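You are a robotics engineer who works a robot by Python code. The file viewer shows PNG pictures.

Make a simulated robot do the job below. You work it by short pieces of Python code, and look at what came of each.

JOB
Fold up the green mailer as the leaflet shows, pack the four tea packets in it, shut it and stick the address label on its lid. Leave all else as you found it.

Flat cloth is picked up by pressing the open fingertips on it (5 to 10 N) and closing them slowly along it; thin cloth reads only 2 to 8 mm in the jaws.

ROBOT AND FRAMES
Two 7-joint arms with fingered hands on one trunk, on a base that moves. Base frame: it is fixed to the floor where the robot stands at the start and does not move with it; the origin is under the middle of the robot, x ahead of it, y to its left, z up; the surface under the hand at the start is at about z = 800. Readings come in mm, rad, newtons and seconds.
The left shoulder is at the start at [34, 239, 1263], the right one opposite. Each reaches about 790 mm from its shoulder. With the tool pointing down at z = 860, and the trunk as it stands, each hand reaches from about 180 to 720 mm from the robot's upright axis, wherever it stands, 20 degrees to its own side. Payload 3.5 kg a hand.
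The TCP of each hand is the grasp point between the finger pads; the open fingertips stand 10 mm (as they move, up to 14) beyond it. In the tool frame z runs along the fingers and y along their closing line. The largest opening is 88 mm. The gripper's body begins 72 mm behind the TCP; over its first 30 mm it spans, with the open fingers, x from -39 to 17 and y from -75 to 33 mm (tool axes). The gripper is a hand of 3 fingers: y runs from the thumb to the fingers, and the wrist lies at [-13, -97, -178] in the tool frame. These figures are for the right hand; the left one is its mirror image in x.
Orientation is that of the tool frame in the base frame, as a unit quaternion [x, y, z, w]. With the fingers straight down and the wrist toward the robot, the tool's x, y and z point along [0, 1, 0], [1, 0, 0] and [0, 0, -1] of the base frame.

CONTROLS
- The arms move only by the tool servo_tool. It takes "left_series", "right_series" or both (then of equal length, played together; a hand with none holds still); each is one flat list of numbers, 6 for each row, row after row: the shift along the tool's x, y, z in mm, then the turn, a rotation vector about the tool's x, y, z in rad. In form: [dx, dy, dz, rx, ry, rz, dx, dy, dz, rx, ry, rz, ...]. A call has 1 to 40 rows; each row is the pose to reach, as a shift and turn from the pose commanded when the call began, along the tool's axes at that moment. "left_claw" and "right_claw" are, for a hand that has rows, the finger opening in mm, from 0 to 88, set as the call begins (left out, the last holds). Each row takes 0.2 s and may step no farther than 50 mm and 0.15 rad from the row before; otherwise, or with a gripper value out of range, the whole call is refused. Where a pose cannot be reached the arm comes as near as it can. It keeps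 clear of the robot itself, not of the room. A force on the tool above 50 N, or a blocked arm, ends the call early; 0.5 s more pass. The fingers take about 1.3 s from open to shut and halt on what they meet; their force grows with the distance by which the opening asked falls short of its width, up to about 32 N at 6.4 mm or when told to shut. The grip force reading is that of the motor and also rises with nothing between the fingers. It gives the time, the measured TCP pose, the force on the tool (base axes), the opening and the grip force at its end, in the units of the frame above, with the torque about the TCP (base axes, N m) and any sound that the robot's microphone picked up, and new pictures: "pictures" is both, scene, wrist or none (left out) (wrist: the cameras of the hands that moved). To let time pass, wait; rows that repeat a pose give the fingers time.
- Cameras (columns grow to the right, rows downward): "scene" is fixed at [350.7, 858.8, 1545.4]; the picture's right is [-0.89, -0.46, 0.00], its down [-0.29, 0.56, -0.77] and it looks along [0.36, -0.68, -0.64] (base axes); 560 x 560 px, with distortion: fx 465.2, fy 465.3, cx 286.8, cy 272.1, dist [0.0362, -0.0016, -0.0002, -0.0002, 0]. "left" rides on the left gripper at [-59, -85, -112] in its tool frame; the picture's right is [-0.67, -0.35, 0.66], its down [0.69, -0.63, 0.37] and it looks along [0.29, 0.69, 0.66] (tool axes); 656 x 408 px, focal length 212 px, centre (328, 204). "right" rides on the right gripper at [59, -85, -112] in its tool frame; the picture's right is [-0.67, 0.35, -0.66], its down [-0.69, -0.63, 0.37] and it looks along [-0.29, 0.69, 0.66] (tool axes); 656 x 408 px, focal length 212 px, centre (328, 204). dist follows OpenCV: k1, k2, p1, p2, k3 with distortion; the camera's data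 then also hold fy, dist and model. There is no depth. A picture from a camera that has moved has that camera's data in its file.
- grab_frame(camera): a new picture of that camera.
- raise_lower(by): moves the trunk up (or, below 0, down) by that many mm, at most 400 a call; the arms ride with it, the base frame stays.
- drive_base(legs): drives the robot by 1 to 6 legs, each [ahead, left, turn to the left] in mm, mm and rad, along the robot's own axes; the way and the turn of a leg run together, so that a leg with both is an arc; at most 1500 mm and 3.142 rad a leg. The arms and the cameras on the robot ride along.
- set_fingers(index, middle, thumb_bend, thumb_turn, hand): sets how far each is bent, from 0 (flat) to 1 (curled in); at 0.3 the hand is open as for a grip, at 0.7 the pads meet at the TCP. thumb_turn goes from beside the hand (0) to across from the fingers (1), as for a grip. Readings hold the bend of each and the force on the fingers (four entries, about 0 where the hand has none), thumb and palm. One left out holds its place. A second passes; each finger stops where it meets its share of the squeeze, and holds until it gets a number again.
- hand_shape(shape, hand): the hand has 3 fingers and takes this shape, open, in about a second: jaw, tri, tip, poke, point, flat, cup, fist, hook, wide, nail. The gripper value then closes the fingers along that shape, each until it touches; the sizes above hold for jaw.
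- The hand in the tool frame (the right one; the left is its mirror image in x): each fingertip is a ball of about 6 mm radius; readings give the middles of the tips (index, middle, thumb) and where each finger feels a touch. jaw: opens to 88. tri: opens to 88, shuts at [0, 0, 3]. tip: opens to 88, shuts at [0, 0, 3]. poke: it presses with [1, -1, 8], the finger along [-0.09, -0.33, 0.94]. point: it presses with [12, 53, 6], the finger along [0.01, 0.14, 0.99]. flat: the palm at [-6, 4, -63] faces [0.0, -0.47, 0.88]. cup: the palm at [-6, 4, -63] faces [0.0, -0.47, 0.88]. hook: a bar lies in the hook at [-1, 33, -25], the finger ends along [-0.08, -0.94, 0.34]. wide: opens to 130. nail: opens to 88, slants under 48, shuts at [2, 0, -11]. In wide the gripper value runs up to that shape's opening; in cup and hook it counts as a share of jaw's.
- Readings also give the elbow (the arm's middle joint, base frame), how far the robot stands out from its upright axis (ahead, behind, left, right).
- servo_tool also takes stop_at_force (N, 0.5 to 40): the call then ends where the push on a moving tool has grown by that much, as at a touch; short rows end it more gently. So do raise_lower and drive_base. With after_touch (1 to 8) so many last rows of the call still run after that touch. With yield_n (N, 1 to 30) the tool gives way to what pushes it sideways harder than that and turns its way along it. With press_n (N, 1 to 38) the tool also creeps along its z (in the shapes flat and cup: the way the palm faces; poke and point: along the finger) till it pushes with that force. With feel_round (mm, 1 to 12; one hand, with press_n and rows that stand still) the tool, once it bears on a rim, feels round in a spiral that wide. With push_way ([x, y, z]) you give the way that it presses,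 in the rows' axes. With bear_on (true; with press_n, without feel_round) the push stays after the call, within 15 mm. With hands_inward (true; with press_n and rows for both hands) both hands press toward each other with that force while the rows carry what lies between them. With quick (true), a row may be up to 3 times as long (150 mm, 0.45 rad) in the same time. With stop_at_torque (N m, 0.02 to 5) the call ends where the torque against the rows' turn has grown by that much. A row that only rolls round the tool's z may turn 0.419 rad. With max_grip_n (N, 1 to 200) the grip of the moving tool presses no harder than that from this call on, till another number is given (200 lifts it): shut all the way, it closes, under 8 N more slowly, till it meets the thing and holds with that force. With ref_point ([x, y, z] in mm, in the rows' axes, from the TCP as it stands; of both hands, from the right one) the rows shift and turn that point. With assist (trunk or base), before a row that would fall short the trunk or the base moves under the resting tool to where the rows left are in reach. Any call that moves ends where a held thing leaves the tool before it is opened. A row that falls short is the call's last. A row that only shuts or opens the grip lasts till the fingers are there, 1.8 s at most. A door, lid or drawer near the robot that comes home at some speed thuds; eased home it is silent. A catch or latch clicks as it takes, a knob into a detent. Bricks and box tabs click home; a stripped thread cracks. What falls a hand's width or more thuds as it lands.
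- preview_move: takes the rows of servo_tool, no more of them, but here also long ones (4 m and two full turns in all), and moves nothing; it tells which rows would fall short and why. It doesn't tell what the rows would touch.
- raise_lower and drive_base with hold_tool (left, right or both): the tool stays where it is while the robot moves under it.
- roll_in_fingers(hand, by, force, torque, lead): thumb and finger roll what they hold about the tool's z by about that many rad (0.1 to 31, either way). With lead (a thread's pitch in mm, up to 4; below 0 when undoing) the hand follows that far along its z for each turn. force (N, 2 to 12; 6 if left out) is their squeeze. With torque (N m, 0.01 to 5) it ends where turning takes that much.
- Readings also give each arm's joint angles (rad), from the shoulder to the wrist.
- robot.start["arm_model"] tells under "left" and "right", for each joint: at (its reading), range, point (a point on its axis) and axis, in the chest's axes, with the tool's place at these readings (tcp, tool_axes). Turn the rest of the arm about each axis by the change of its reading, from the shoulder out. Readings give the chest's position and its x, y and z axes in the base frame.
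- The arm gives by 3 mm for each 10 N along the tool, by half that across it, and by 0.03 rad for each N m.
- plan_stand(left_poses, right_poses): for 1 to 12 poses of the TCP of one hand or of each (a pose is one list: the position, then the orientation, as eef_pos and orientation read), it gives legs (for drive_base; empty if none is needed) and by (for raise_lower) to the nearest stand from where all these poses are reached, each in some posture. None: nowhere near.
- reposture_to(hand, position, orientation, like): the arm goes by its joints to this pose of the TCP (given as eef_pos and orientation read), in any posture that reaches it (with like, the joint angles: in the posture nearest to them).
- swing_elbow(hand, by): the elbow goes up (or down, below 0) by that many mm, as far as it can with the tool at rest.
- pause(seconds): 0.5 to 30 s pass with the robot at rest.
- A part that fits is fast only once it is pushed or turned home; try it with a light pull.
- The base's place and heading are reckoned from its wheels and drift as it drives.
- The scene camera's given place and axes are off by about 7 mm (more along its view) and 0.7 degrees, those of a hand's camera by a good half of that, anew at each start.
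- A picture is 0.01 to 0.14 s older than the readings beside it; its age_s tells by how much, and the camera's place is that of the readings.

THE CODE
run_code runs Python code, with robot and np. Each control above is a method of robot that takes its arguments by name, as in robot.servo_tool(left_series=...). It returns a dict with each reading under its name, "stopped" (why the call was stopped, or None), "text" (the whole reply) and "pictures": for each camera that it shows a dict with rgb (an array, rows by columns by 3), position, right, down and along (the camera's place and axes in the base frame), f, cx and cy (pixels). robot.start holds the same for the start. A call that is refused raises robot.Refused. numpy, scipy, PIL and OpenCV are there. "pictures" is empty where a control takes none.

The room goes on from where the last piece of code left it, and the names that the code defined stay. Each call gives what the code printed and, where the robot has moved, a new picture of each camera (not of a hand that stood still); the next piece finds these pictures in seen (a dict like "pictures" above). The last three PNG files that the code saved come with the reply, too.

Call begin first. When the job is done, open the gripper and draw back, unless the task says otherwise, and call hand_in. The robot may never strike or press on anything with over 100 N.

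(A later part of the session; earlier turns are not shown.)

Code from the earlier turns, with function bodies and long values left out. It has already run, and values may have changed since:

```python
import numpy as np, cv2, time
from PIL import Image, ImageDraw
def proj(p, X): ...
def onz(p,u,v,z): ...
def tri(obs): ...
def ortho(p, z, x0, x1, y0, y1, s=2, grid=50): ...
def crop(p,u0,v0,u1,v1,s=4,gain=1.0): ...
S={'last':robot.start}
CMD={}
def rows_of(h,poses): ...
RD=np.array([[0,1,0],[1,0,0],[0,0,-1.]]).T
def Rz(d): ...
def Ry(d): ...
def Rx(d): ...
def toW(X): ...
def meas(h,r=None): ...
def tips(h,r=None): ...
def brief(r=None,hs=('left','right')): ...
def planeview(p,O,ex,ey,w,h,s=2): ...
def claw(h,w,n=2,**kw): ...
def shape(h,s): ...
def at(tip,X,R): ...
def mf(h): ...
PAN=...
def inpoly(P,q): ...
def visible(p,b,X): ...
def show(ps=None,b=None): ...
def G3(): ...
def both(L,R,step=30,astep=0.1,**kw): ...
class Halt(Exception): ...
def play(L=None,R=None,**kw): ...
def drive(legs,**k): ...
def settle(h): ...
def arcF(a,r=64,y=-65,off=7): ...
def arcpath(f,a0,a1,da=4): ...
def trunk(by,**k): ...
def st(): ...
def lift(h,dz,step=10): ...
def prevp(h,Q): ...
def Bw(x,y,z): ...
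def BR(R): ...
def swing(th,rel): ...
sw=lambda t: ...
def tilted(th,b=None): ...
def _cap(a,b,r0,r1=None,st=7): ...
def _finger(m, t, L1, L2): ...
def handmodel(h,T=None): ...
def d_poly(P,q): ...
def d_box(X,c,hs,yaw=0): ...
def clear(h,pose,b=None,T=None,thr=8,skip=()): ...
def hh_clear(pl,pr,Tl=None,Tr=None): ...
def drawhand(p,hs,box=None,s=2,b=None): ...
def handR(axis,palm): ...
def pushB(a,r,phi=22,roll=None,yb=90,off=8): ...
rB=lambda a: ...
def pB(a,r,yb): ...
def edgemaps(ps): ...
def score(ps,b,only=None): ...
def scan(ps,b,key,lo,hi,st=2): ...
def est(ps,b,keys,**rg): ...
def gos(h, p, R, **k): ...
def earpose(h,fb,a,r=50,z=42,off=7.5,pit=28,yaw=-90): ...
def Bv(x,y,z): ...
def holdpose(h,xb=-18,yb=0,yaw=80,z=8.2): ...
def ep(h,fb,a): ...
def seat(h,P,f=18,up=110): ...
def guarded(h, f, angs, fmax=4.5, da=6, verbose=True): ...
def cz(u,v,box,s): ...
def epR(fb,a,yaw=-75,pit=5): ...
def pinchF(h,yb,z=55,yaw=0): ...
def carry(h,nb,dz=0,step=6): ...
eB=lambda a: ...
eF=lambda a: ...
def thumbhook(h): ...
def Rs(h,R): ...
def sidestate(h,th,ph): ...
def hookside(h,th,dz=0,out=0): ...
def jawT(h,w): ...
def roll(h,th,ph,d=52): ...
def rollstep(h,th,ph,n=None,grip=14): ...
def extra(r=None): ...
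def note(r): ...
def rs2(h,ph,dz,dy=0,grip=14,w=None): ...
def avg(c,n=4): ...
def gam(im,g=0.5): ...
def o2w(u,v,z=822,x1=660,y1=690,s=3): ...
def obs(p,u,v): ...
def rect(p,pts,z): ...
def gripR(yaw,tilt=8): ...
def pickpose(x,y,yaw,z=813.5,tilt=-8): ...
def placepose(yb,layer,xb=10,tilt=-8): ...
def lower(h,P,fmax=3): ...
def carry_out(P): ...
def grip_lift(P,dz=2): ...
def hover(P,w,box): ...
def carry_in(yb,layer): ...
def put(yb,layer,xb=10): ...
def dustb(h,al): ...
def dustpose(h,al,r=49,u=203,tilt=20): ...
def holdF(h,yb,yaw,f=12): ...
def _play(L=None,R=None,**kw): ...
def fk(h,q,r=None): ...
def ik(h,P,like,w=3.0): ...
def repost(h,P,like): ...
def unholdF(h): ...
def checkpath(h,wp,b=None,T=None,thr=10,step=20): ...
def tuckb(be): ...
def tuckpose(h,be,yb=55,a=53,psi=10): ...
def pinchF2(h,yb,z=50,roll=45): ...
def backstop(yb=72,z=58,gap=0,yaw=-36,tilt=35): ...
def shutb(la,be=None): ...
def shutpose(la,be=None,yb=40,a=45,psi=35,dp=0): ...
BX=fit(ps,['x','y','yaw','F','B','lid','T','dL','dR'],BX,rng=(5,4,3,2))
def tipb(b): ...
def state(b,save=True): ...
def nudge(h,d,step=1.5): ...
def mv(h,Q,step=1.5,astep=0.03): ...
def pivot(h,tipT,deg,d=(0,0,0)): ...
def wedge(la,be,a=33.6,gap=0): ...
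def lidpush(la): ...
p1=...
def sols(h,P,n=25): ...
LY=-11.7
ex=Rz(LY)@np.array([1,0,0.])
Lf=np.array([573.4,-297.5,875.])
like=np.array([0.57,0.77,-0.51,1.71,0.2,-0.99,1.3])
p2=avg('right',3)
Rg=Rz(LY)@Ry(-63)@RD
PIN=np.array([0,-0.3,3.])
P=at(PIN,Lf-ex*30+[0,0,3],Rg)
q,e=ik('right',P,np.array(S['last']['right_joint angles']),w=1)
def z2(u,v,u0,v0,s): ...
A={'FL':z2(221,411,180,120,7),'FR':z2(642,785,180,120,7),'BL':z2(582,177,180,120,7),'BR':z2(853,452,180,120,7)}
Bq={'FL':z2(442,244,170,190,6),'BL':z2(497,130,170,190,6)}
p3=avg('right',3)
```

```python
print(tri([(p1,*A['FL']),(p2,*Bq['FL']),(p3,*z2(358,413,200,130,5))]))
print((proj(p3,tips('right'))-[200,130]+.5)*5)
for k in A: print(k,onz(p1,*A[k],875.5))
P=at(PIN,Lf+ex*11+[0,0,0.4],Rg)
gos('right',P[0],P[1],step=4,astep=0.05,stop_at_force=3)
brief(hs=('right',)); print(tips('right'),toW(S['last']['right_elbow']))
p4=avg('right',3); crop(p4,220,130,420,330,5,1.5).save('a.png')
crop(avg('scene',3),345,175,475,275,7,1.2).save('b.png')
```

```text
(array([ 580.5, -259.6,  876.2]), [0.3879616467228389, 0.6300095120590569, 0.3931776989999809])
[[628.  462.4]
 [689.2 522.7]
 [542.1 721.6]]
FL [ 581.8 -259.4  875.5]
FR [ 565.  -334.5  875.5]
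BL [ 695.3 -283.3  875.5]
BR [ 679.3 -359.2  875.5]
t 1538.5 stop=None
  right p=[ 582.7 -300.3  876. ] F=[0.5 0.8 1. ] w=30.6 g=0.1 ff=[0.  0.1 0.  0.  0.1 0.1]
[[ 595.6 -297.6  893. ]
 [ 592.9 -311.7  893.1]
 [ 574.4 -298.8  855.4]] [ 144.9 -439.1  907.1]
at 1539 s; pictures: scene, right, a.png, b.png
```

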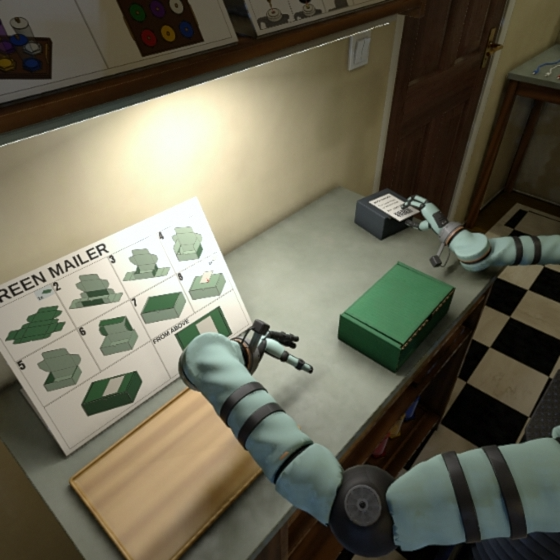

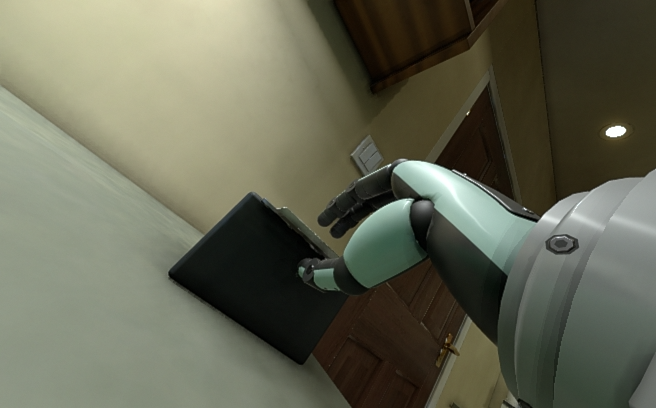

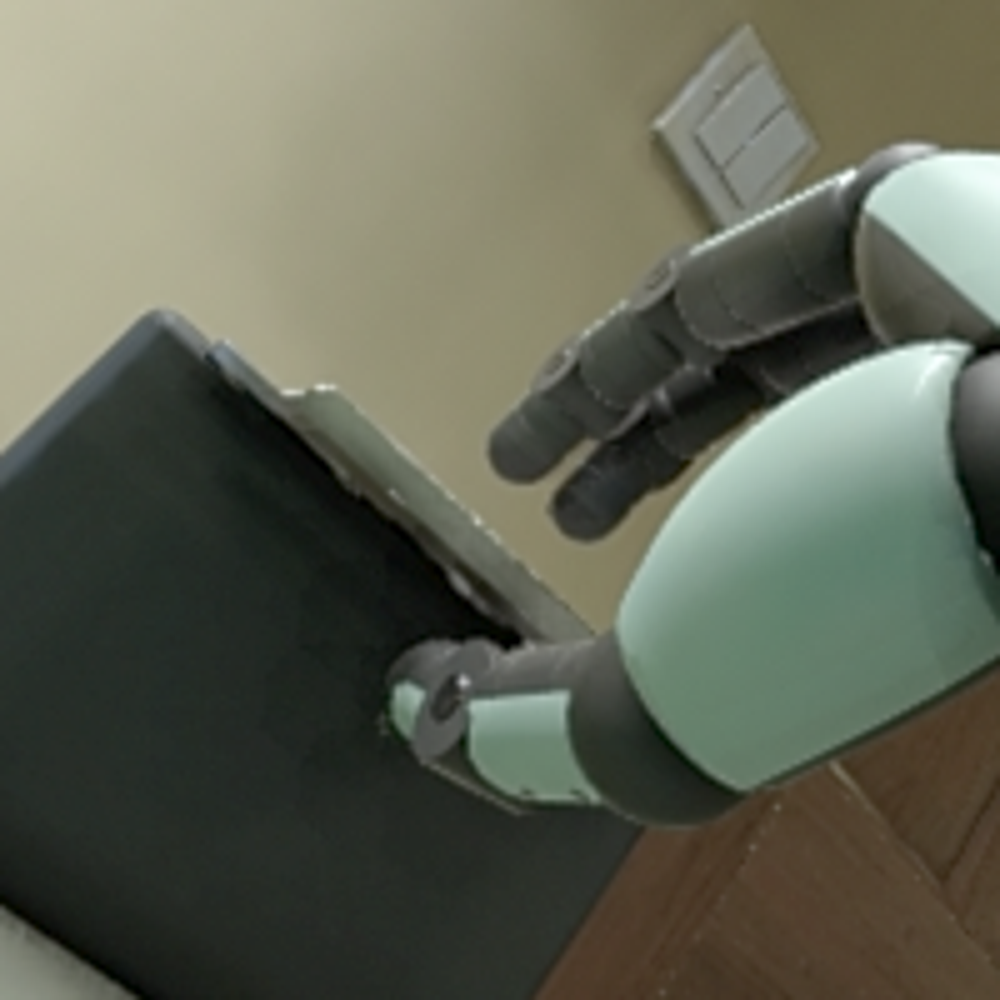

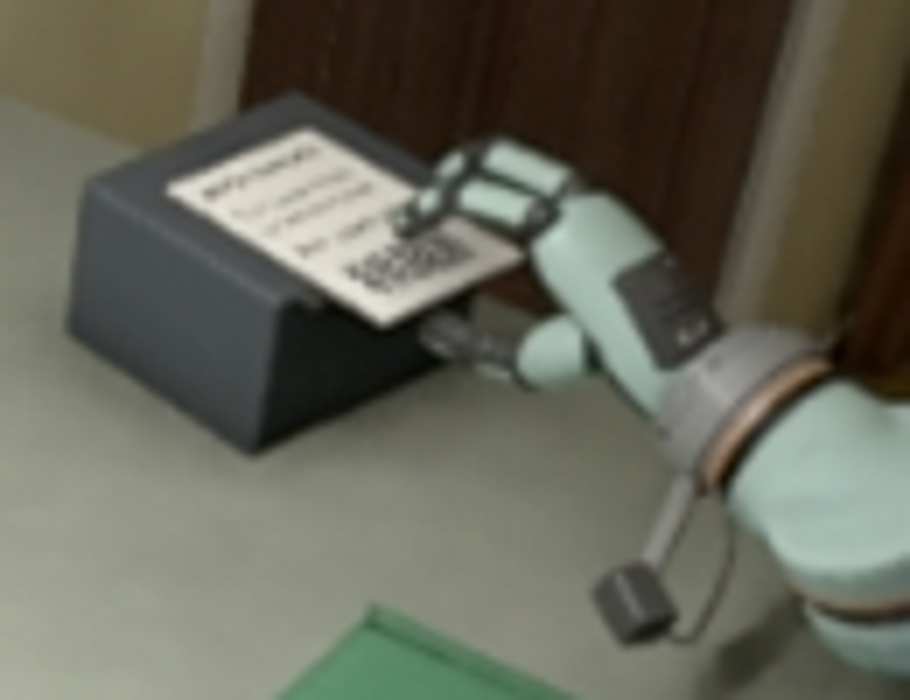

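```python
for w in (16,8):
    claw('right',w,3,max_grip_n=7); print(w,mf('right'),S['last']['right_finger forces'],S['last']['right_gripper_width'])
claw('right',0,6,max_grip_n=7); print(mf('right'),S['last']['right_finger forces'],S['last']['right_gripper_width'],S['last']['right_finger_force'])
print(tips('right'))
p5=avg('right',3); crop(p5,220,130,420,330,5,1.5).save('a.png')
crop(avg('scene',3),345,175,475,275,7,1.2).save('b.png')
```

```text
16 [-0.2  0.2 -0.1] [0.0, 0.0, 0.1, 0.0, 0.1, 0.1] 17.8
8 [ 0.1  0.2 -0.2] [0.0, 0.0, 0.1, 0.0, 0.0, 0.1] 6.3
[-0.2 -0.1  1.1] [5.6, 3.7, 0.2, 0.0, 8.1, 0.0] 0.2 6.8
[[ 588.7 -296.5  879.9]
 [ 586.3 -312.2  880.9]
 [ 582.3 -299.8  870.9]]
at 1545 s; pictures: scene, right, a.png, b.png
```

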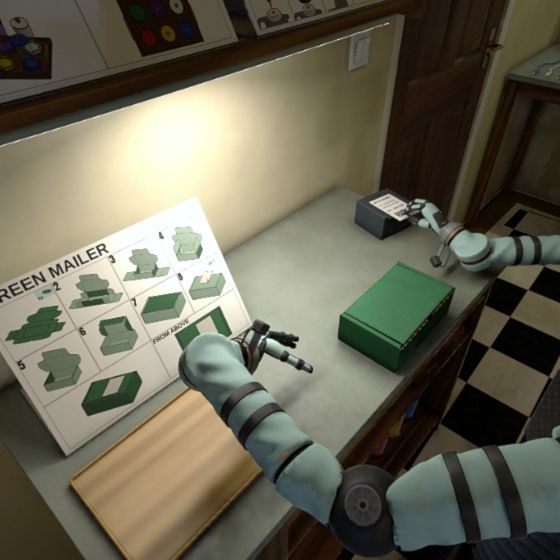

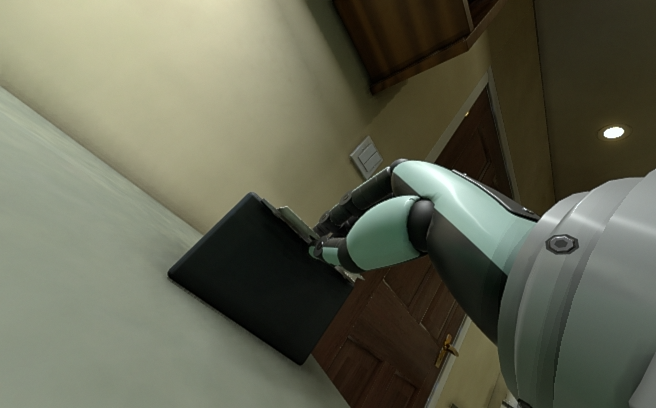

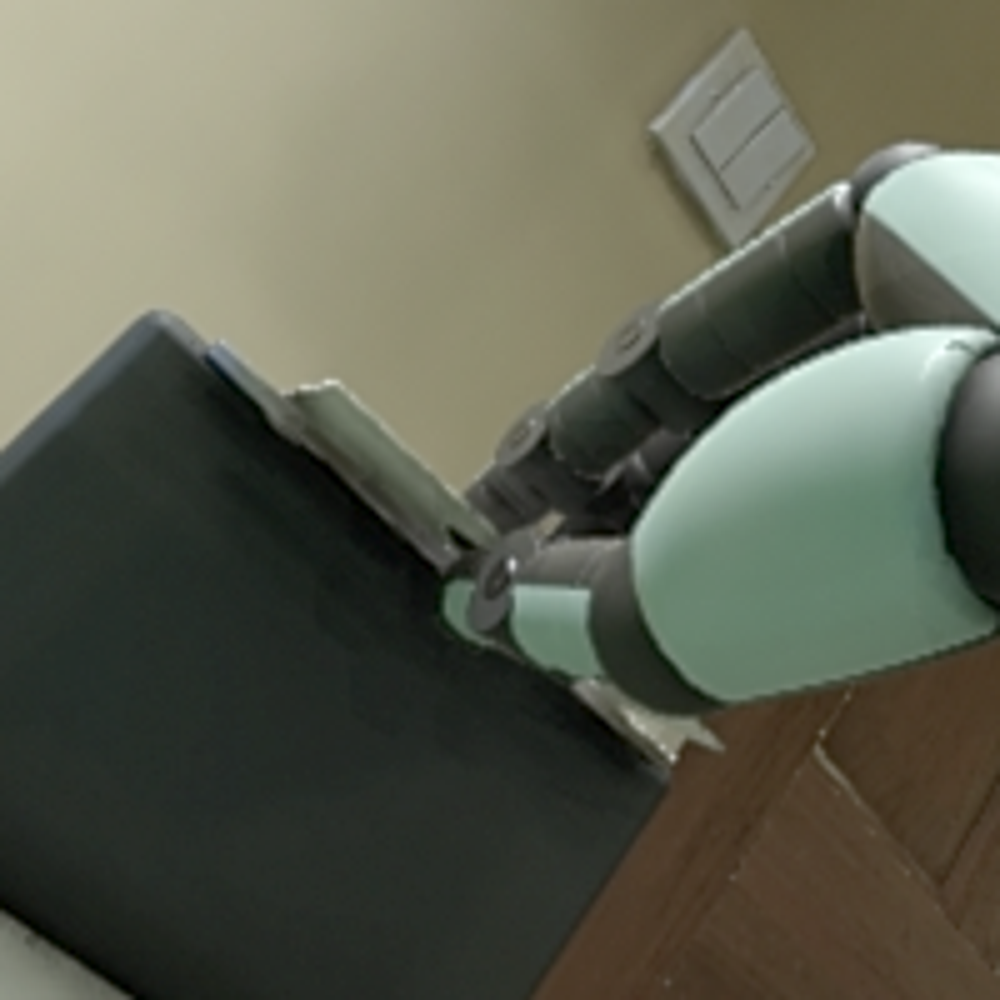

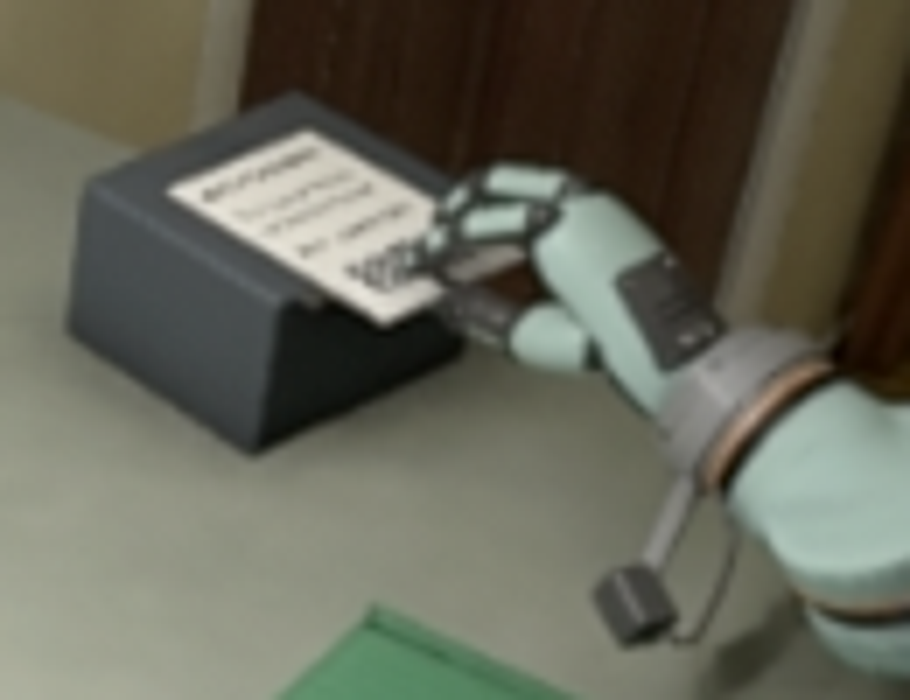

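```python
G0=CMD['right']
for d,z in((1,2),(2,5),(4,9),(6,14)):
    F=mv('right',(G0[0]-ex*d+[0,0,z],G0[1]),step=1.0)
    if np.linalg.norm(F)>4: break
print(tips('right'))
p5=avg('right',3); crop(p5,220,130,420,330,5,1.5).save('a.png')
crop(avg('scene',3),345,175,475,275,7,1.2).save('b.png')
```

```text
[ 0.  -0.2  0.6] [4.8, 3.4, 0.0, 0.0, 7.1, 0.1] 0.2 | other [-0.4 -0.2 -0.1]
[0.  0.3 1. ] [4.9, 2.4, 0.1, 0.0, 6.4, 0.0] 0.2 | other [ 0.7 -0.2 -0.3]
[0.6 0.1 0.8] [4.3, 2.2, 0.1, 0.0, 6.1, 0.0] 0.2 | other [-1.1  0.5  0. ]
[-0.2 -0.2  0.2] [3.5, 1.8, 0.1, 0.0, 5.3, 0.0] 0.2 | other [-0.9 -0.5  0.9]
[[ 582.7 -294.   895. ]
 [ 579.8 -307.6  894.8]
 [ 575.9 -297.8  887.3]]
at 1552 s; pictures: scene, right, a.png, b.png
```

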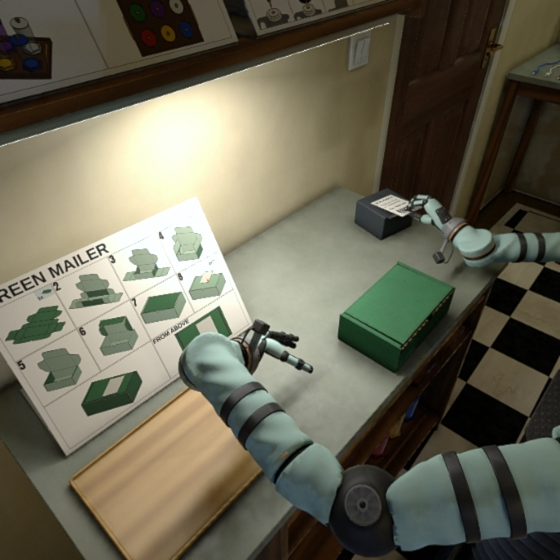

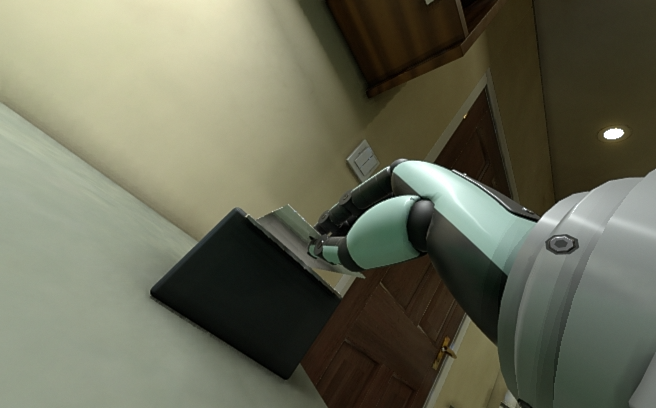

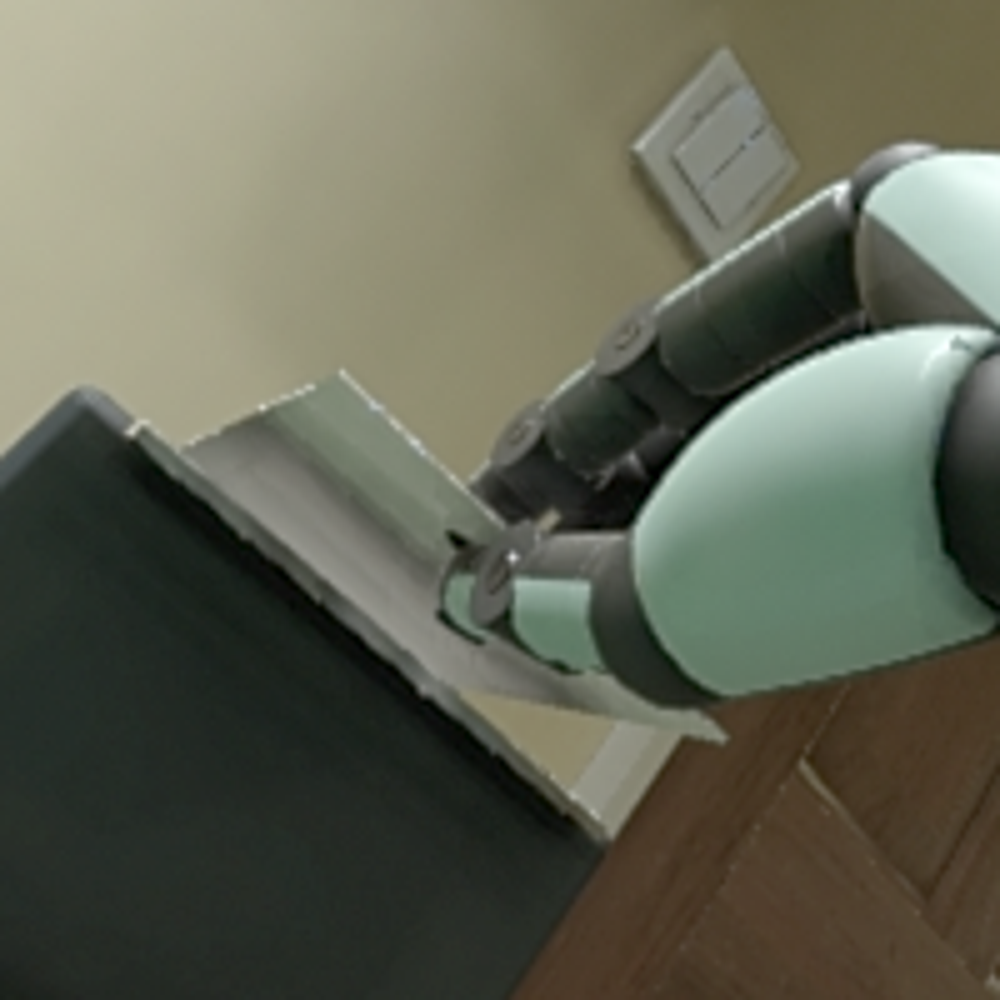

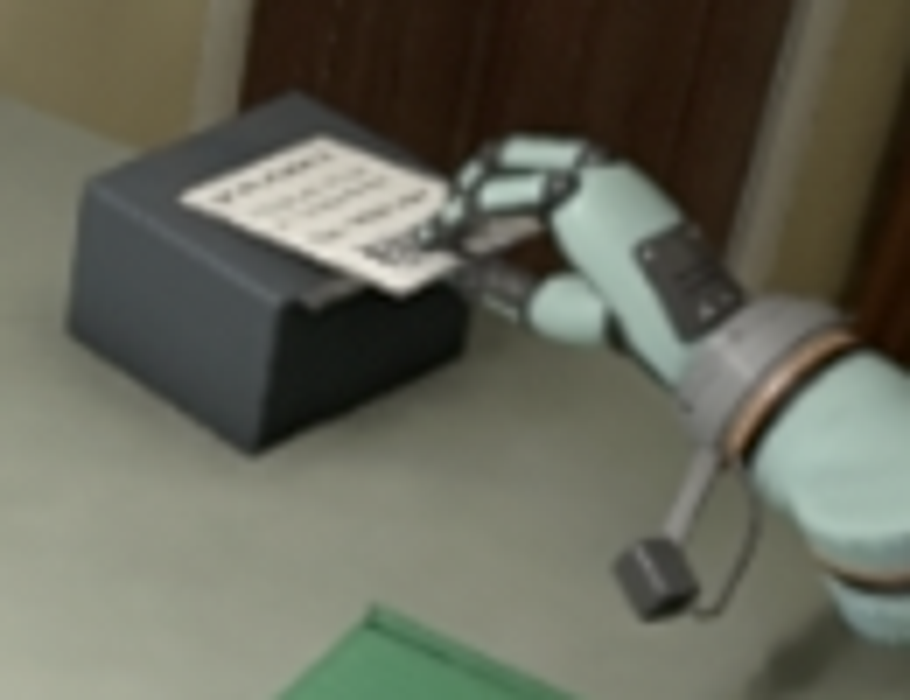

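```python
def pinchpose(X,pitch,yaw): return at(PIN,X,Rz(yaw)@Ry(-pitch)@RD)
X0=Lf+ex*11+[0,0,0.4]
wp=[pinchpose(X0-ex*8+[0,0,30],68,LY),pinchpose(X0-ex*12+[0,0,55],76,LY)]
print(prevp('right',wp))
for Q in wp: F=mv('right',Q,step=2.5,astep=0.02)
print(tips('right'),toW(S['last']['right_elbow']),S['last']['right_joint angles'])
p5=avg('right',3); crop(p5,180,130,420,370,4,1.5).save('a.png')
crop(avg('scene',3),345,160,475,275,7,1.2).save('b.png')
```

```text
every row is in reach
[-0.4  0.1  0.4] [3.3, 1.8, 0.0, 0.1, 5.0, 0.0] 0.2 | other [-0.1  0.5  0.3]
[ 0.1  0.2 -0. ] [3.2, 1.8, 0.0, 0.0, 5.1, 0.0] 0.2 | other [-0.3 -0.1  0.8]
[[ 576.6 -294.3  935.9]
 [ 573.7 -307.9  935.8]
 [ 572.1 -298.8  926.5]] [ 140.1 -439.2  908. ] [0.616, 0.871, -0.625, 1.737, -0.841, -1.152, 2.201]
at 1557 s; pictures: scene, right, a.png, b.png
```

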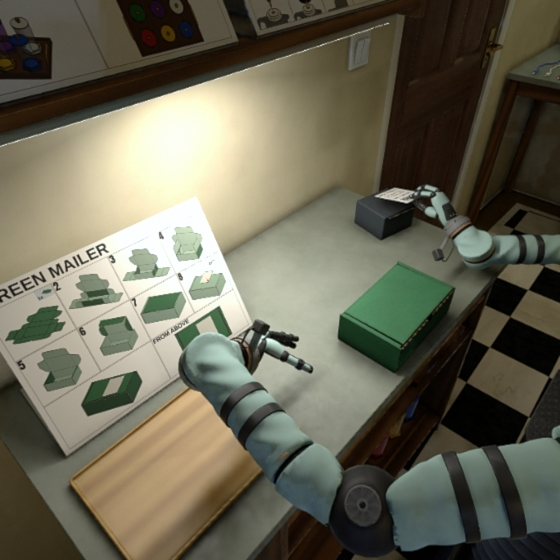

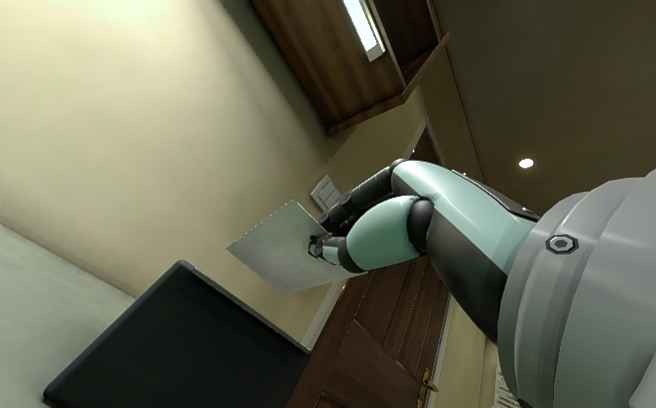

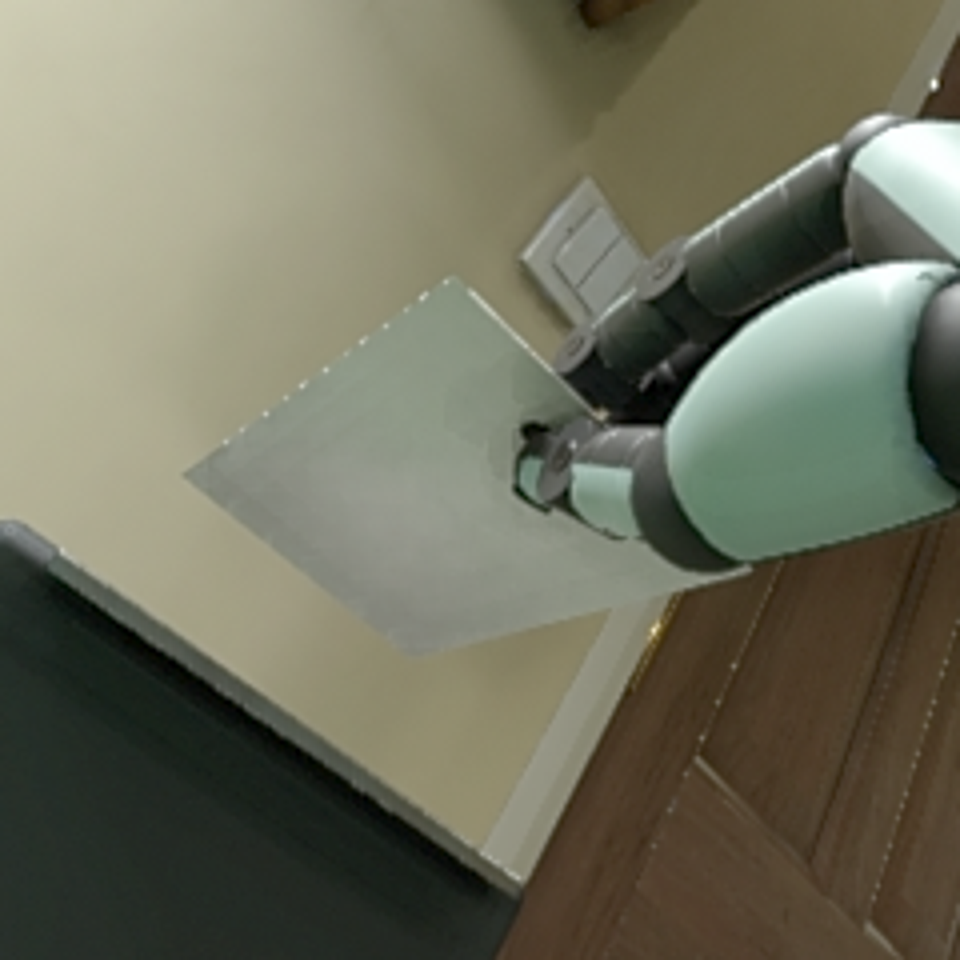

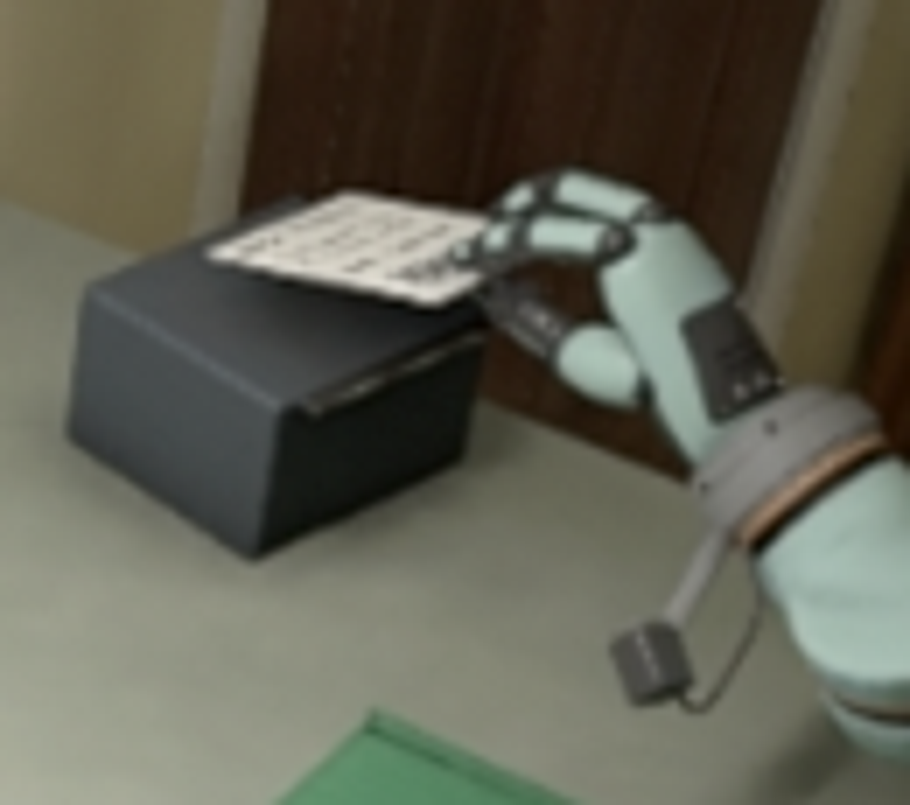

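```python
from scipy.optimize import least_squares
LW,LL=76.2,115.0
LC={'FL':[-LL/2,LW/2,0],'FR':[-LL/2,-LW/2,0],'BL':[LL/2,LW/2,0],'BR':[LL/2,-LW/2,0]}
def labpnp(obs,c0,ang0=(0,15,0)):
    def res(v):
        R=Rz(v[5])@Ry(v[4])@Rx(v[3]); return np.concatenate([proj(p,v[:3]+R@np.array(LC[k]))-np.array(uv) for p,k,uv in obs])
    so=least_squares(res,np.r_[c0,ang0]); v=so.x
    print('centre',v[:3],'roll,pitch,yaw',v[3:],'res',so.fun); return v[:3],Rz(v[5])@Ry(v[4])@Rx(v[3])
ob=[(p5,k,z2(*uv,180,130,4)) for k,uv in dict(FL=(453,275),FR=(753,570),BL=(181,473),BR=(410,658)).items()]
c,Rl=labpnp(ob,[620,-305,915])
pt,Rt=meas('right'); cT=Rt.T@(c-pt); RlT=Rt.T@Rl; print(cT); print(RlT*100)
print('tips in label frame',(tips('right')-c)@Rl)
print(S['last']['robot x, y, heading'],toW(S['last']['chest position']))
```

```text
centre [ 615.6 -306.1  918.2] roll,pitch,yaw [  0.4  16.7 -12. ] res [ 0.1 -0.1 -0.1  0.1 -0.   0.2  0.1 -0.2]
[ 1.7 -1.9 47.1]
[[ -0.  100.   -1.4]
 [ -4.8   1.4  99.9]
 [ 99.9   0.1   4.8]]
tips in label frame [[-44.    3.5   5.3]
 [-44.  -10.4   5.3]
 [-44.6  -1.9  -4.7]]
[-22.3, 255.9, -0.257] [ -45.3    1.2 1092.6]
at 1557 s; pictures: none, as the robot has not moved
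```

```python
ZL=875.5   # lid top
def labpose(tilt,dz=0,b=None,xc=0.0,yc=-19.0):
    # tool pose with the label's far edge at its place on the lid, tilted up toward the robot
    b=b or BX; Rb=Rz(b['yaw']); far=np.array([b['x'],b['y'],ZL+0.3+dz])+Rb@np.array([xc+LL/2,yc,0])
    Rl=Rb@Ry(tilt); c=far-Rl@np.array([LL/2,0,0]); R=Rl@RlT.T
    return (c-R@cT,R)
BX.update(lid=89.5)
for tilt in (13,14,16):
    P=labpose(tilt); print(tilt,P[0],clear('right',P,BX,np.array(S['last']['right_fingertips']),thr=25))
P=labpose(14); print(robot.preview_move(right_series=rows_of('right',[(CMD['right'][0]+[-100,50,40],CMD['right'][1]),(P[0]+[0,0,60],P[1]),P]))['text'])
q,e=ik('right',P,np.array(S['last']['right_joint angles']),w=1); print(q*100,e); print(fk('right',q)[2])
print(S['last']['stands out'])
```

```text
13 [377.8 -23.1 899. ] thumb/lid:5 thumb/T:5 thumb/F:5 thumbtip/lid:12 thenar/F:12 thenar/lid:17 thenar/T:17 middletip/lid:21 indextip/lid:21 thumbtip/T:22
14 [378.2 -23.1 900.8] thumb/lid:7 thumb/T:7 thumb/F:8 thenar/F:13 thumbtip/lid:13 thenar/T:18 thenar/lid:18 middletip/lid:23 indextip/lid:23 thumbtip/T:23
16 [379.1 -23.  904.3] thumb/T:11 thumb/lid:11 thumb/F:12 thenar/F:16 thumbtip/lid:17 thenar/lid:20 thenar/T:20
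every row is in reach
right fingertips at the last pose, as now bent (base frame): [[424.0, 117.0, 904.0], [420.0, 103.0, 904.0], [420.0, 113.0, 895.0]]
[  49.6   39.  -108.8  201.  -113.9 -146.5  192.1] 0.004218984073115787
[[  -7.3 -171.6 1085.8]
 [   2.9 -238.2 1086.1]
 [  29.6 -269.2 1005.5]
 [ 103.6 -315.8  811.5]
 [ 138.4 -226.8  803.3]
 [ 185.3  -41.8  840.6]
 [ 234.8  -40.2  864.5]]
[665.0, 234.0, 520.0, 518.0]
at 1557 s; pictures: scene
```

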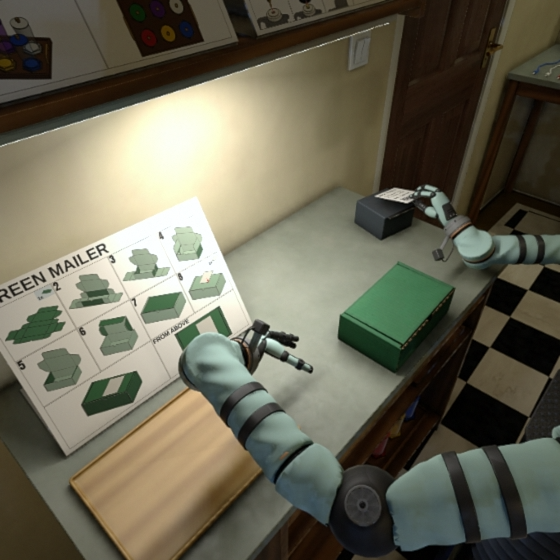

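```python
P=labpose(14); up=(P[0]+[0,0,60],P[1]); mid=(CMD['right'][0]+[-100,50,40],CMD['right'][1])
for back in (20,40,60):
    print(back,prevp('right',[mid,up,P,(P[0]+[-back,0,0],P[1])]))
# left: poke
for yaw,pit in((-50,10),(-60,20),(-45,0),(-70,0)):
    R=Rz(yaw)@Ry(-pit)@RD; X=Bw(49,-19,0); X[2]=ZL+2+6
    Q=at(np.array([-1,-1,2.]),X,R)
    q,e=ik('left',Q,np.array(S['last']['left_joint angles']),w=1)
    print(yaw,pit,Q[0],prevp('left',[(CMD['left'][0]+[0,0,70],CMD['left'][1]),(Q[0]+[0,0,70],R),Q]),fk('left',q)[2][3],hh_clear(Q,P,jawT('left',0),np.array(S['last']['right_fingertips'])))
print(S['last']['left_joint angles'],toW(S['last']['left_elbow']))
```

```text
20 every row is in reach
40 every row is in reach
60 every row is in reach
-50 10 [472.4 -19.  885.6] every row is in reach [261.9 316.9 944.7] (44, 'cam', 'index')
-60 20 [472.2 -18.9 885.7] every row is in reach [238.9 327.4 916.1] (58, 'cam', 'index')
-45 0 [472.6 -19.2 885.5] every row is in reach [283.5 300.3 978.5] (51, 'cam', 'index')
-70 0 [472.5 -19.8 885.5] every row is in reach [286.3 296.8 983.2] (71, 'thenar', 'indextip')
[1.031, 1.021, -0.565, 1.093, 2.716, -1.838, 0.688] [ 208.7  450.2 1005.8]
at 1557 s; pictures: scene
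```

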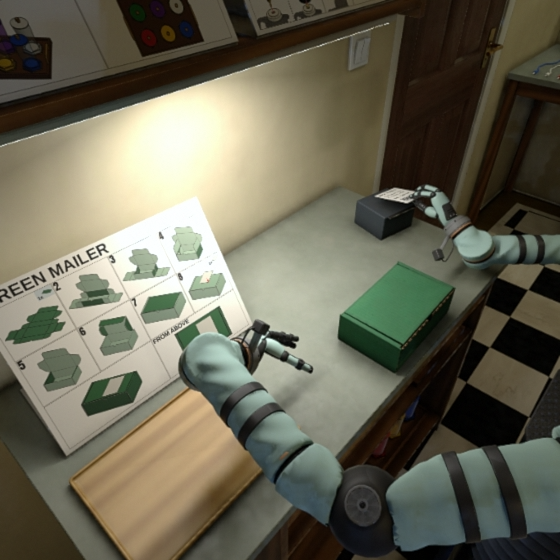

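```python
P=labpose(12); up=(P[0]+[0,0,55],P[1])
wp=[(CMD['right'][0]+[-20,5,35],CMD['right'][1]),(np.array([420,-240,975.]),P[1]),(np.array([378,-150,965.]),P[1]),up]
if checkpath('right',wp,T=np.array(S['last']['right_fingertips']),thr=20):
    for Q in wp: mv('right',Q,step=12,astep=0.03)
    print(toW(S['last']['right_elbow']),S['last']['right_joint angles'])
    p6=avg('right',4); crop(p6,0,100,420,408,2,1.8).save('a.png')
```

```text
[ 0.1 -0.2  0.2] [3.2, 2.0, 0.1, 0.1, 5.1, 0.0] 0.2 | other [ 0.   0.6 -0.7]
[-0.1 -0.  -0.1] [3.3, 1.9, 0.0, 0.1, 5.1, 0.0] 0.2 | other [ 0.5  0.1 -0.1]
[ 0.5  0.1 -0.1] [2.9, 1.6, 0.0, 0.1, 4.6, 0.0] 0.2 | other [-0.1 -0.5 -0.8]
[0.2 0.  0.1] [3.0, 1.7, 0.0, 0.1, 4.6, 0.0] 0.2 | other [-0.6 -0.1  0.1]
[ 119.3 -313.   819.4] [0.548, 0.384, -1.047, 2.129, -1.077, -1.44, 1.761]
at 1568 s; pictures: scene, right, a.png
```

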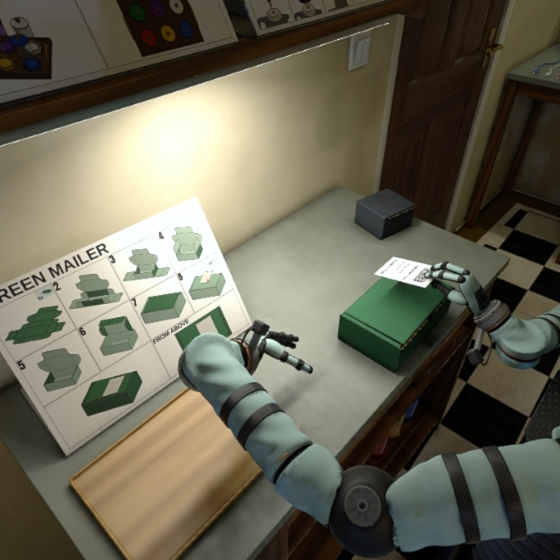

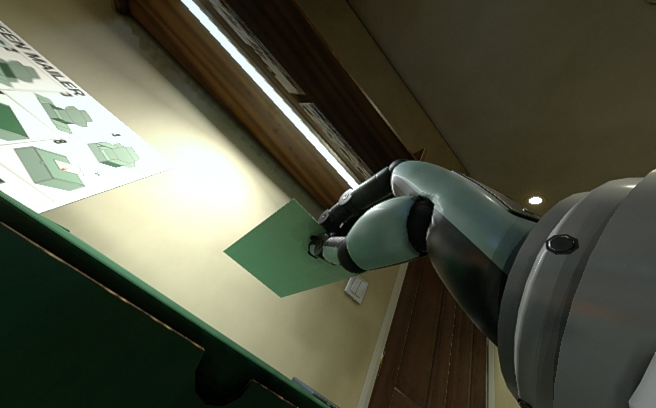

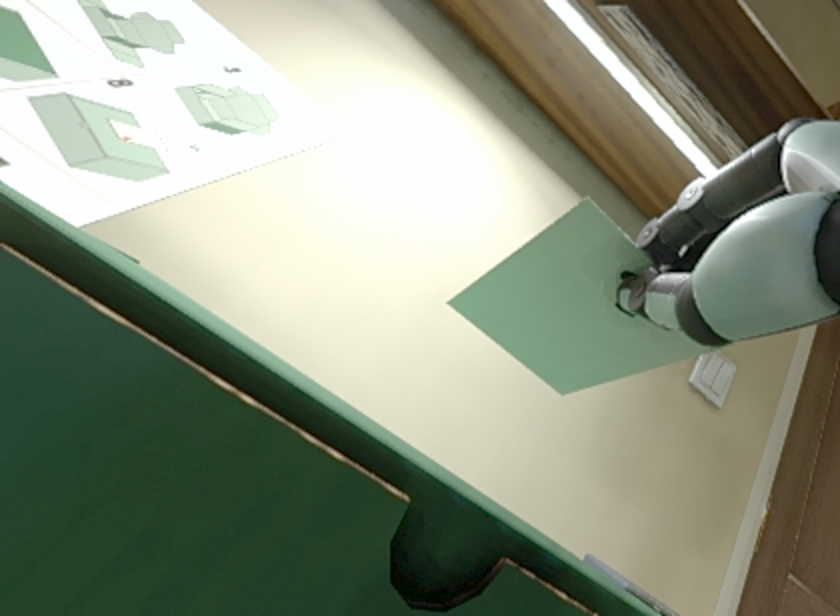

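```python
print(p6['position'])
O=Bw(-68,120,95); im=planeview(p6,O,Bv(0,-1,0),[0,0,-1],170,55,6)
a=np.array(im).astype(float); a=(255*(a/255)**(1/2.2)).astype(np.uint8); im=Image.fromarray(a); d=ImageDraw.Draw(im)
for z in range(45,95,5): d.line([0,(95-z)*6,25,(95-z)*6],fill=(255,255,0)); d.text((28,(95-z)*6-5),str(z),fill=(255,255,0)); d.line([600,(95-z)*6,615,(95-z)*6],fill=(255,255,0))
im.save('a.png')
for k in ('F','B','lid','T','dL','SL','pL','IL'): print(k,PAN[k][:3],np.round(np.array(PAN[k][3]),1).tolist())
```

```text
[256.9  32.3 883.7]
F ('floor', (-69.2, 0), (0, 1, 0)) [[-69.2, 109.7], [-142.2, 109.7], [-142.2, 11.0], [-136.0, 9.0], [-131.5, 3.0], [-131.5, -3.0], [-136.0, -9.0], [-142.2, -11.0], [-142.2, -109.7], [-69.2, -109.7]]
B ('floor', (69.2, 0), (0, -1, 0)) [[69.2, 109.7], [142.2, 109.7], [142.2, -109.7], [69.2, -109.7]]
lid ('B', (142.2, 0), (0, -1, 0)) [[142.2, 101.5], [276.3, 101.5], [276.3, -101.5], [142.2, -101.5]]
T ('lid', (276.3, 0), (0, -1, 0)) [[276.3, 97.0], [322.0, 97.0], [332.0, 94.5], [340.0, 87.0], [343.0, 76.0], [343.0, -76.0], [340.0, -87.0], [332.0, -94.5], [322.0, -97.0], [276.3, -97.0]]
dL ('lid', (0, 101.5), (1, 0, 0)) [[145.0, 101.5], [147.0, 113.0], [152.0, 124.0], [161.0, 136.0], [178.0, 151.0], [202.0, 165.5], [248.0, 165.5], [270.0, 101.5]]
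SL ('floor', (0, 113.2), (1, 0, 0)) [[-70.3, 113.2], [70.3, 113.2], [70.3, 186.3], [-70.3, 186.3]]
pL ('SL', (0, 186.3), (1, 0, 0)) [[-66.3, 186.3], [66.3, 186.3], [66.3, 192.8], [-66.3, 192.8]]
IL ('pL', (0, 192.8), (1, 0, 0)) [[-66.3, 192.8], [66.3, 192.8], [63.3, 263.7], [-63.3, 263.7]]
at 1568 s; pictures: a.png
```

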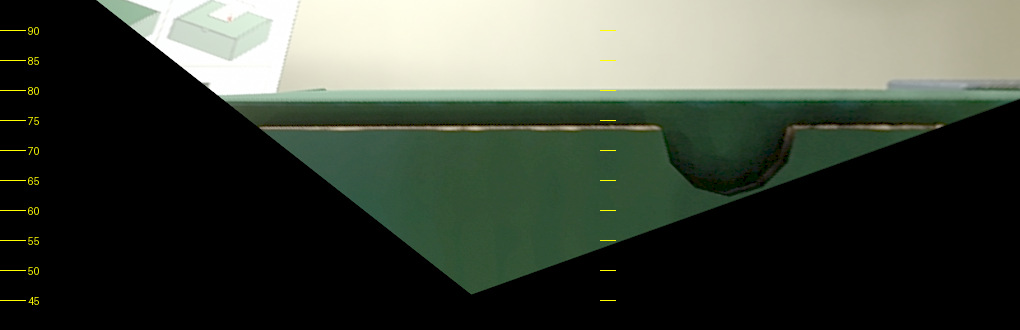

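```python
mv('left',(CMD['left'][0]+[0,0,60],CMD['left'][1]),step=15)
for i in range(3): shape('left','poke')
print(np.array(S['last']['left_fingertips']))
TP=np.array(S['last']['left_fingertips']); 
RP=Rz(-62)@Ry(-18)@RD
X=Bw(55,60,0); X[2]=975
Q=at(TP[0],X,RP)
if checkpath('left',[Q],T=TP,thr=20):
    mv('left',Q,step=20,astep=0.08); print(tips('left'),toW(S['last']['left_elbow']),S['last']['left_joint angles'])
```

```text
[-0.2 -0.2 -0.4] [0.0, 0.1, 0.0, 0.1, 0.0, 0.0] 82.3 | other [ 0.3 -0.1 -0.1]
[[ -1.8   0.3   2.4]
 [  7.4  -3.4 -39.2]
 [ -5.3  -3.3 -34.1]]
[-0.3  0.1  0. ] [0.1, 0.1, 0.1, 0.0, 0.0, 0.1] 0.0 | other [ 0.4  0.6 -0.8]
[[ 474.1   56.1  975.3]
 [ 474.5   74.9 1013.7]
 [ 464.1   67.5 1008.9]] [249.8 372.8 965.1] [1.082, 0.686, -0.394, 1.803, 1.689, -1.456, 0.281]
at 1579 s; pictures: scene, left
```

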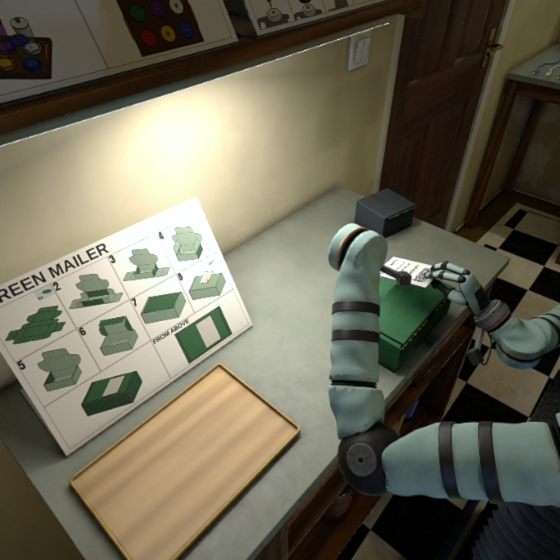

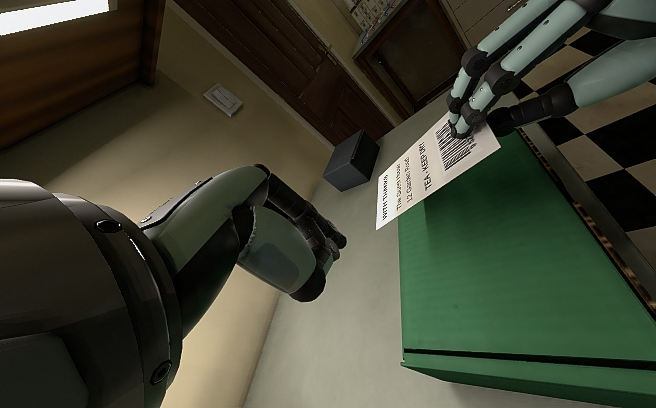

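```python
P=labpose(13,dz=7)
mv('right',P,step=6,astep=0.02)
pL=avg('left',4); pR=avg('right',3)
crop(pL,370,100,656,400,3,1.4).save('a.png')
ortho(pL,876,335,510,-135,130,4,0).save('b.png')
crop(pR,180,130,420,370,4,1.5).save('c.png')
print(meas('right')[0],P[0])
```

```text
[ 0.  -0.4  0.2] [3.0, 1.6, 0.0, 0.0, 4.5, 0.1] 0.2 | other [-0.4 -0.1  0. ]
[380.6 -22.7 904. ] [377.8 -23.1 906. ]
at 1581 s; pictures: scene, right, a.png, b.png, c.png
```

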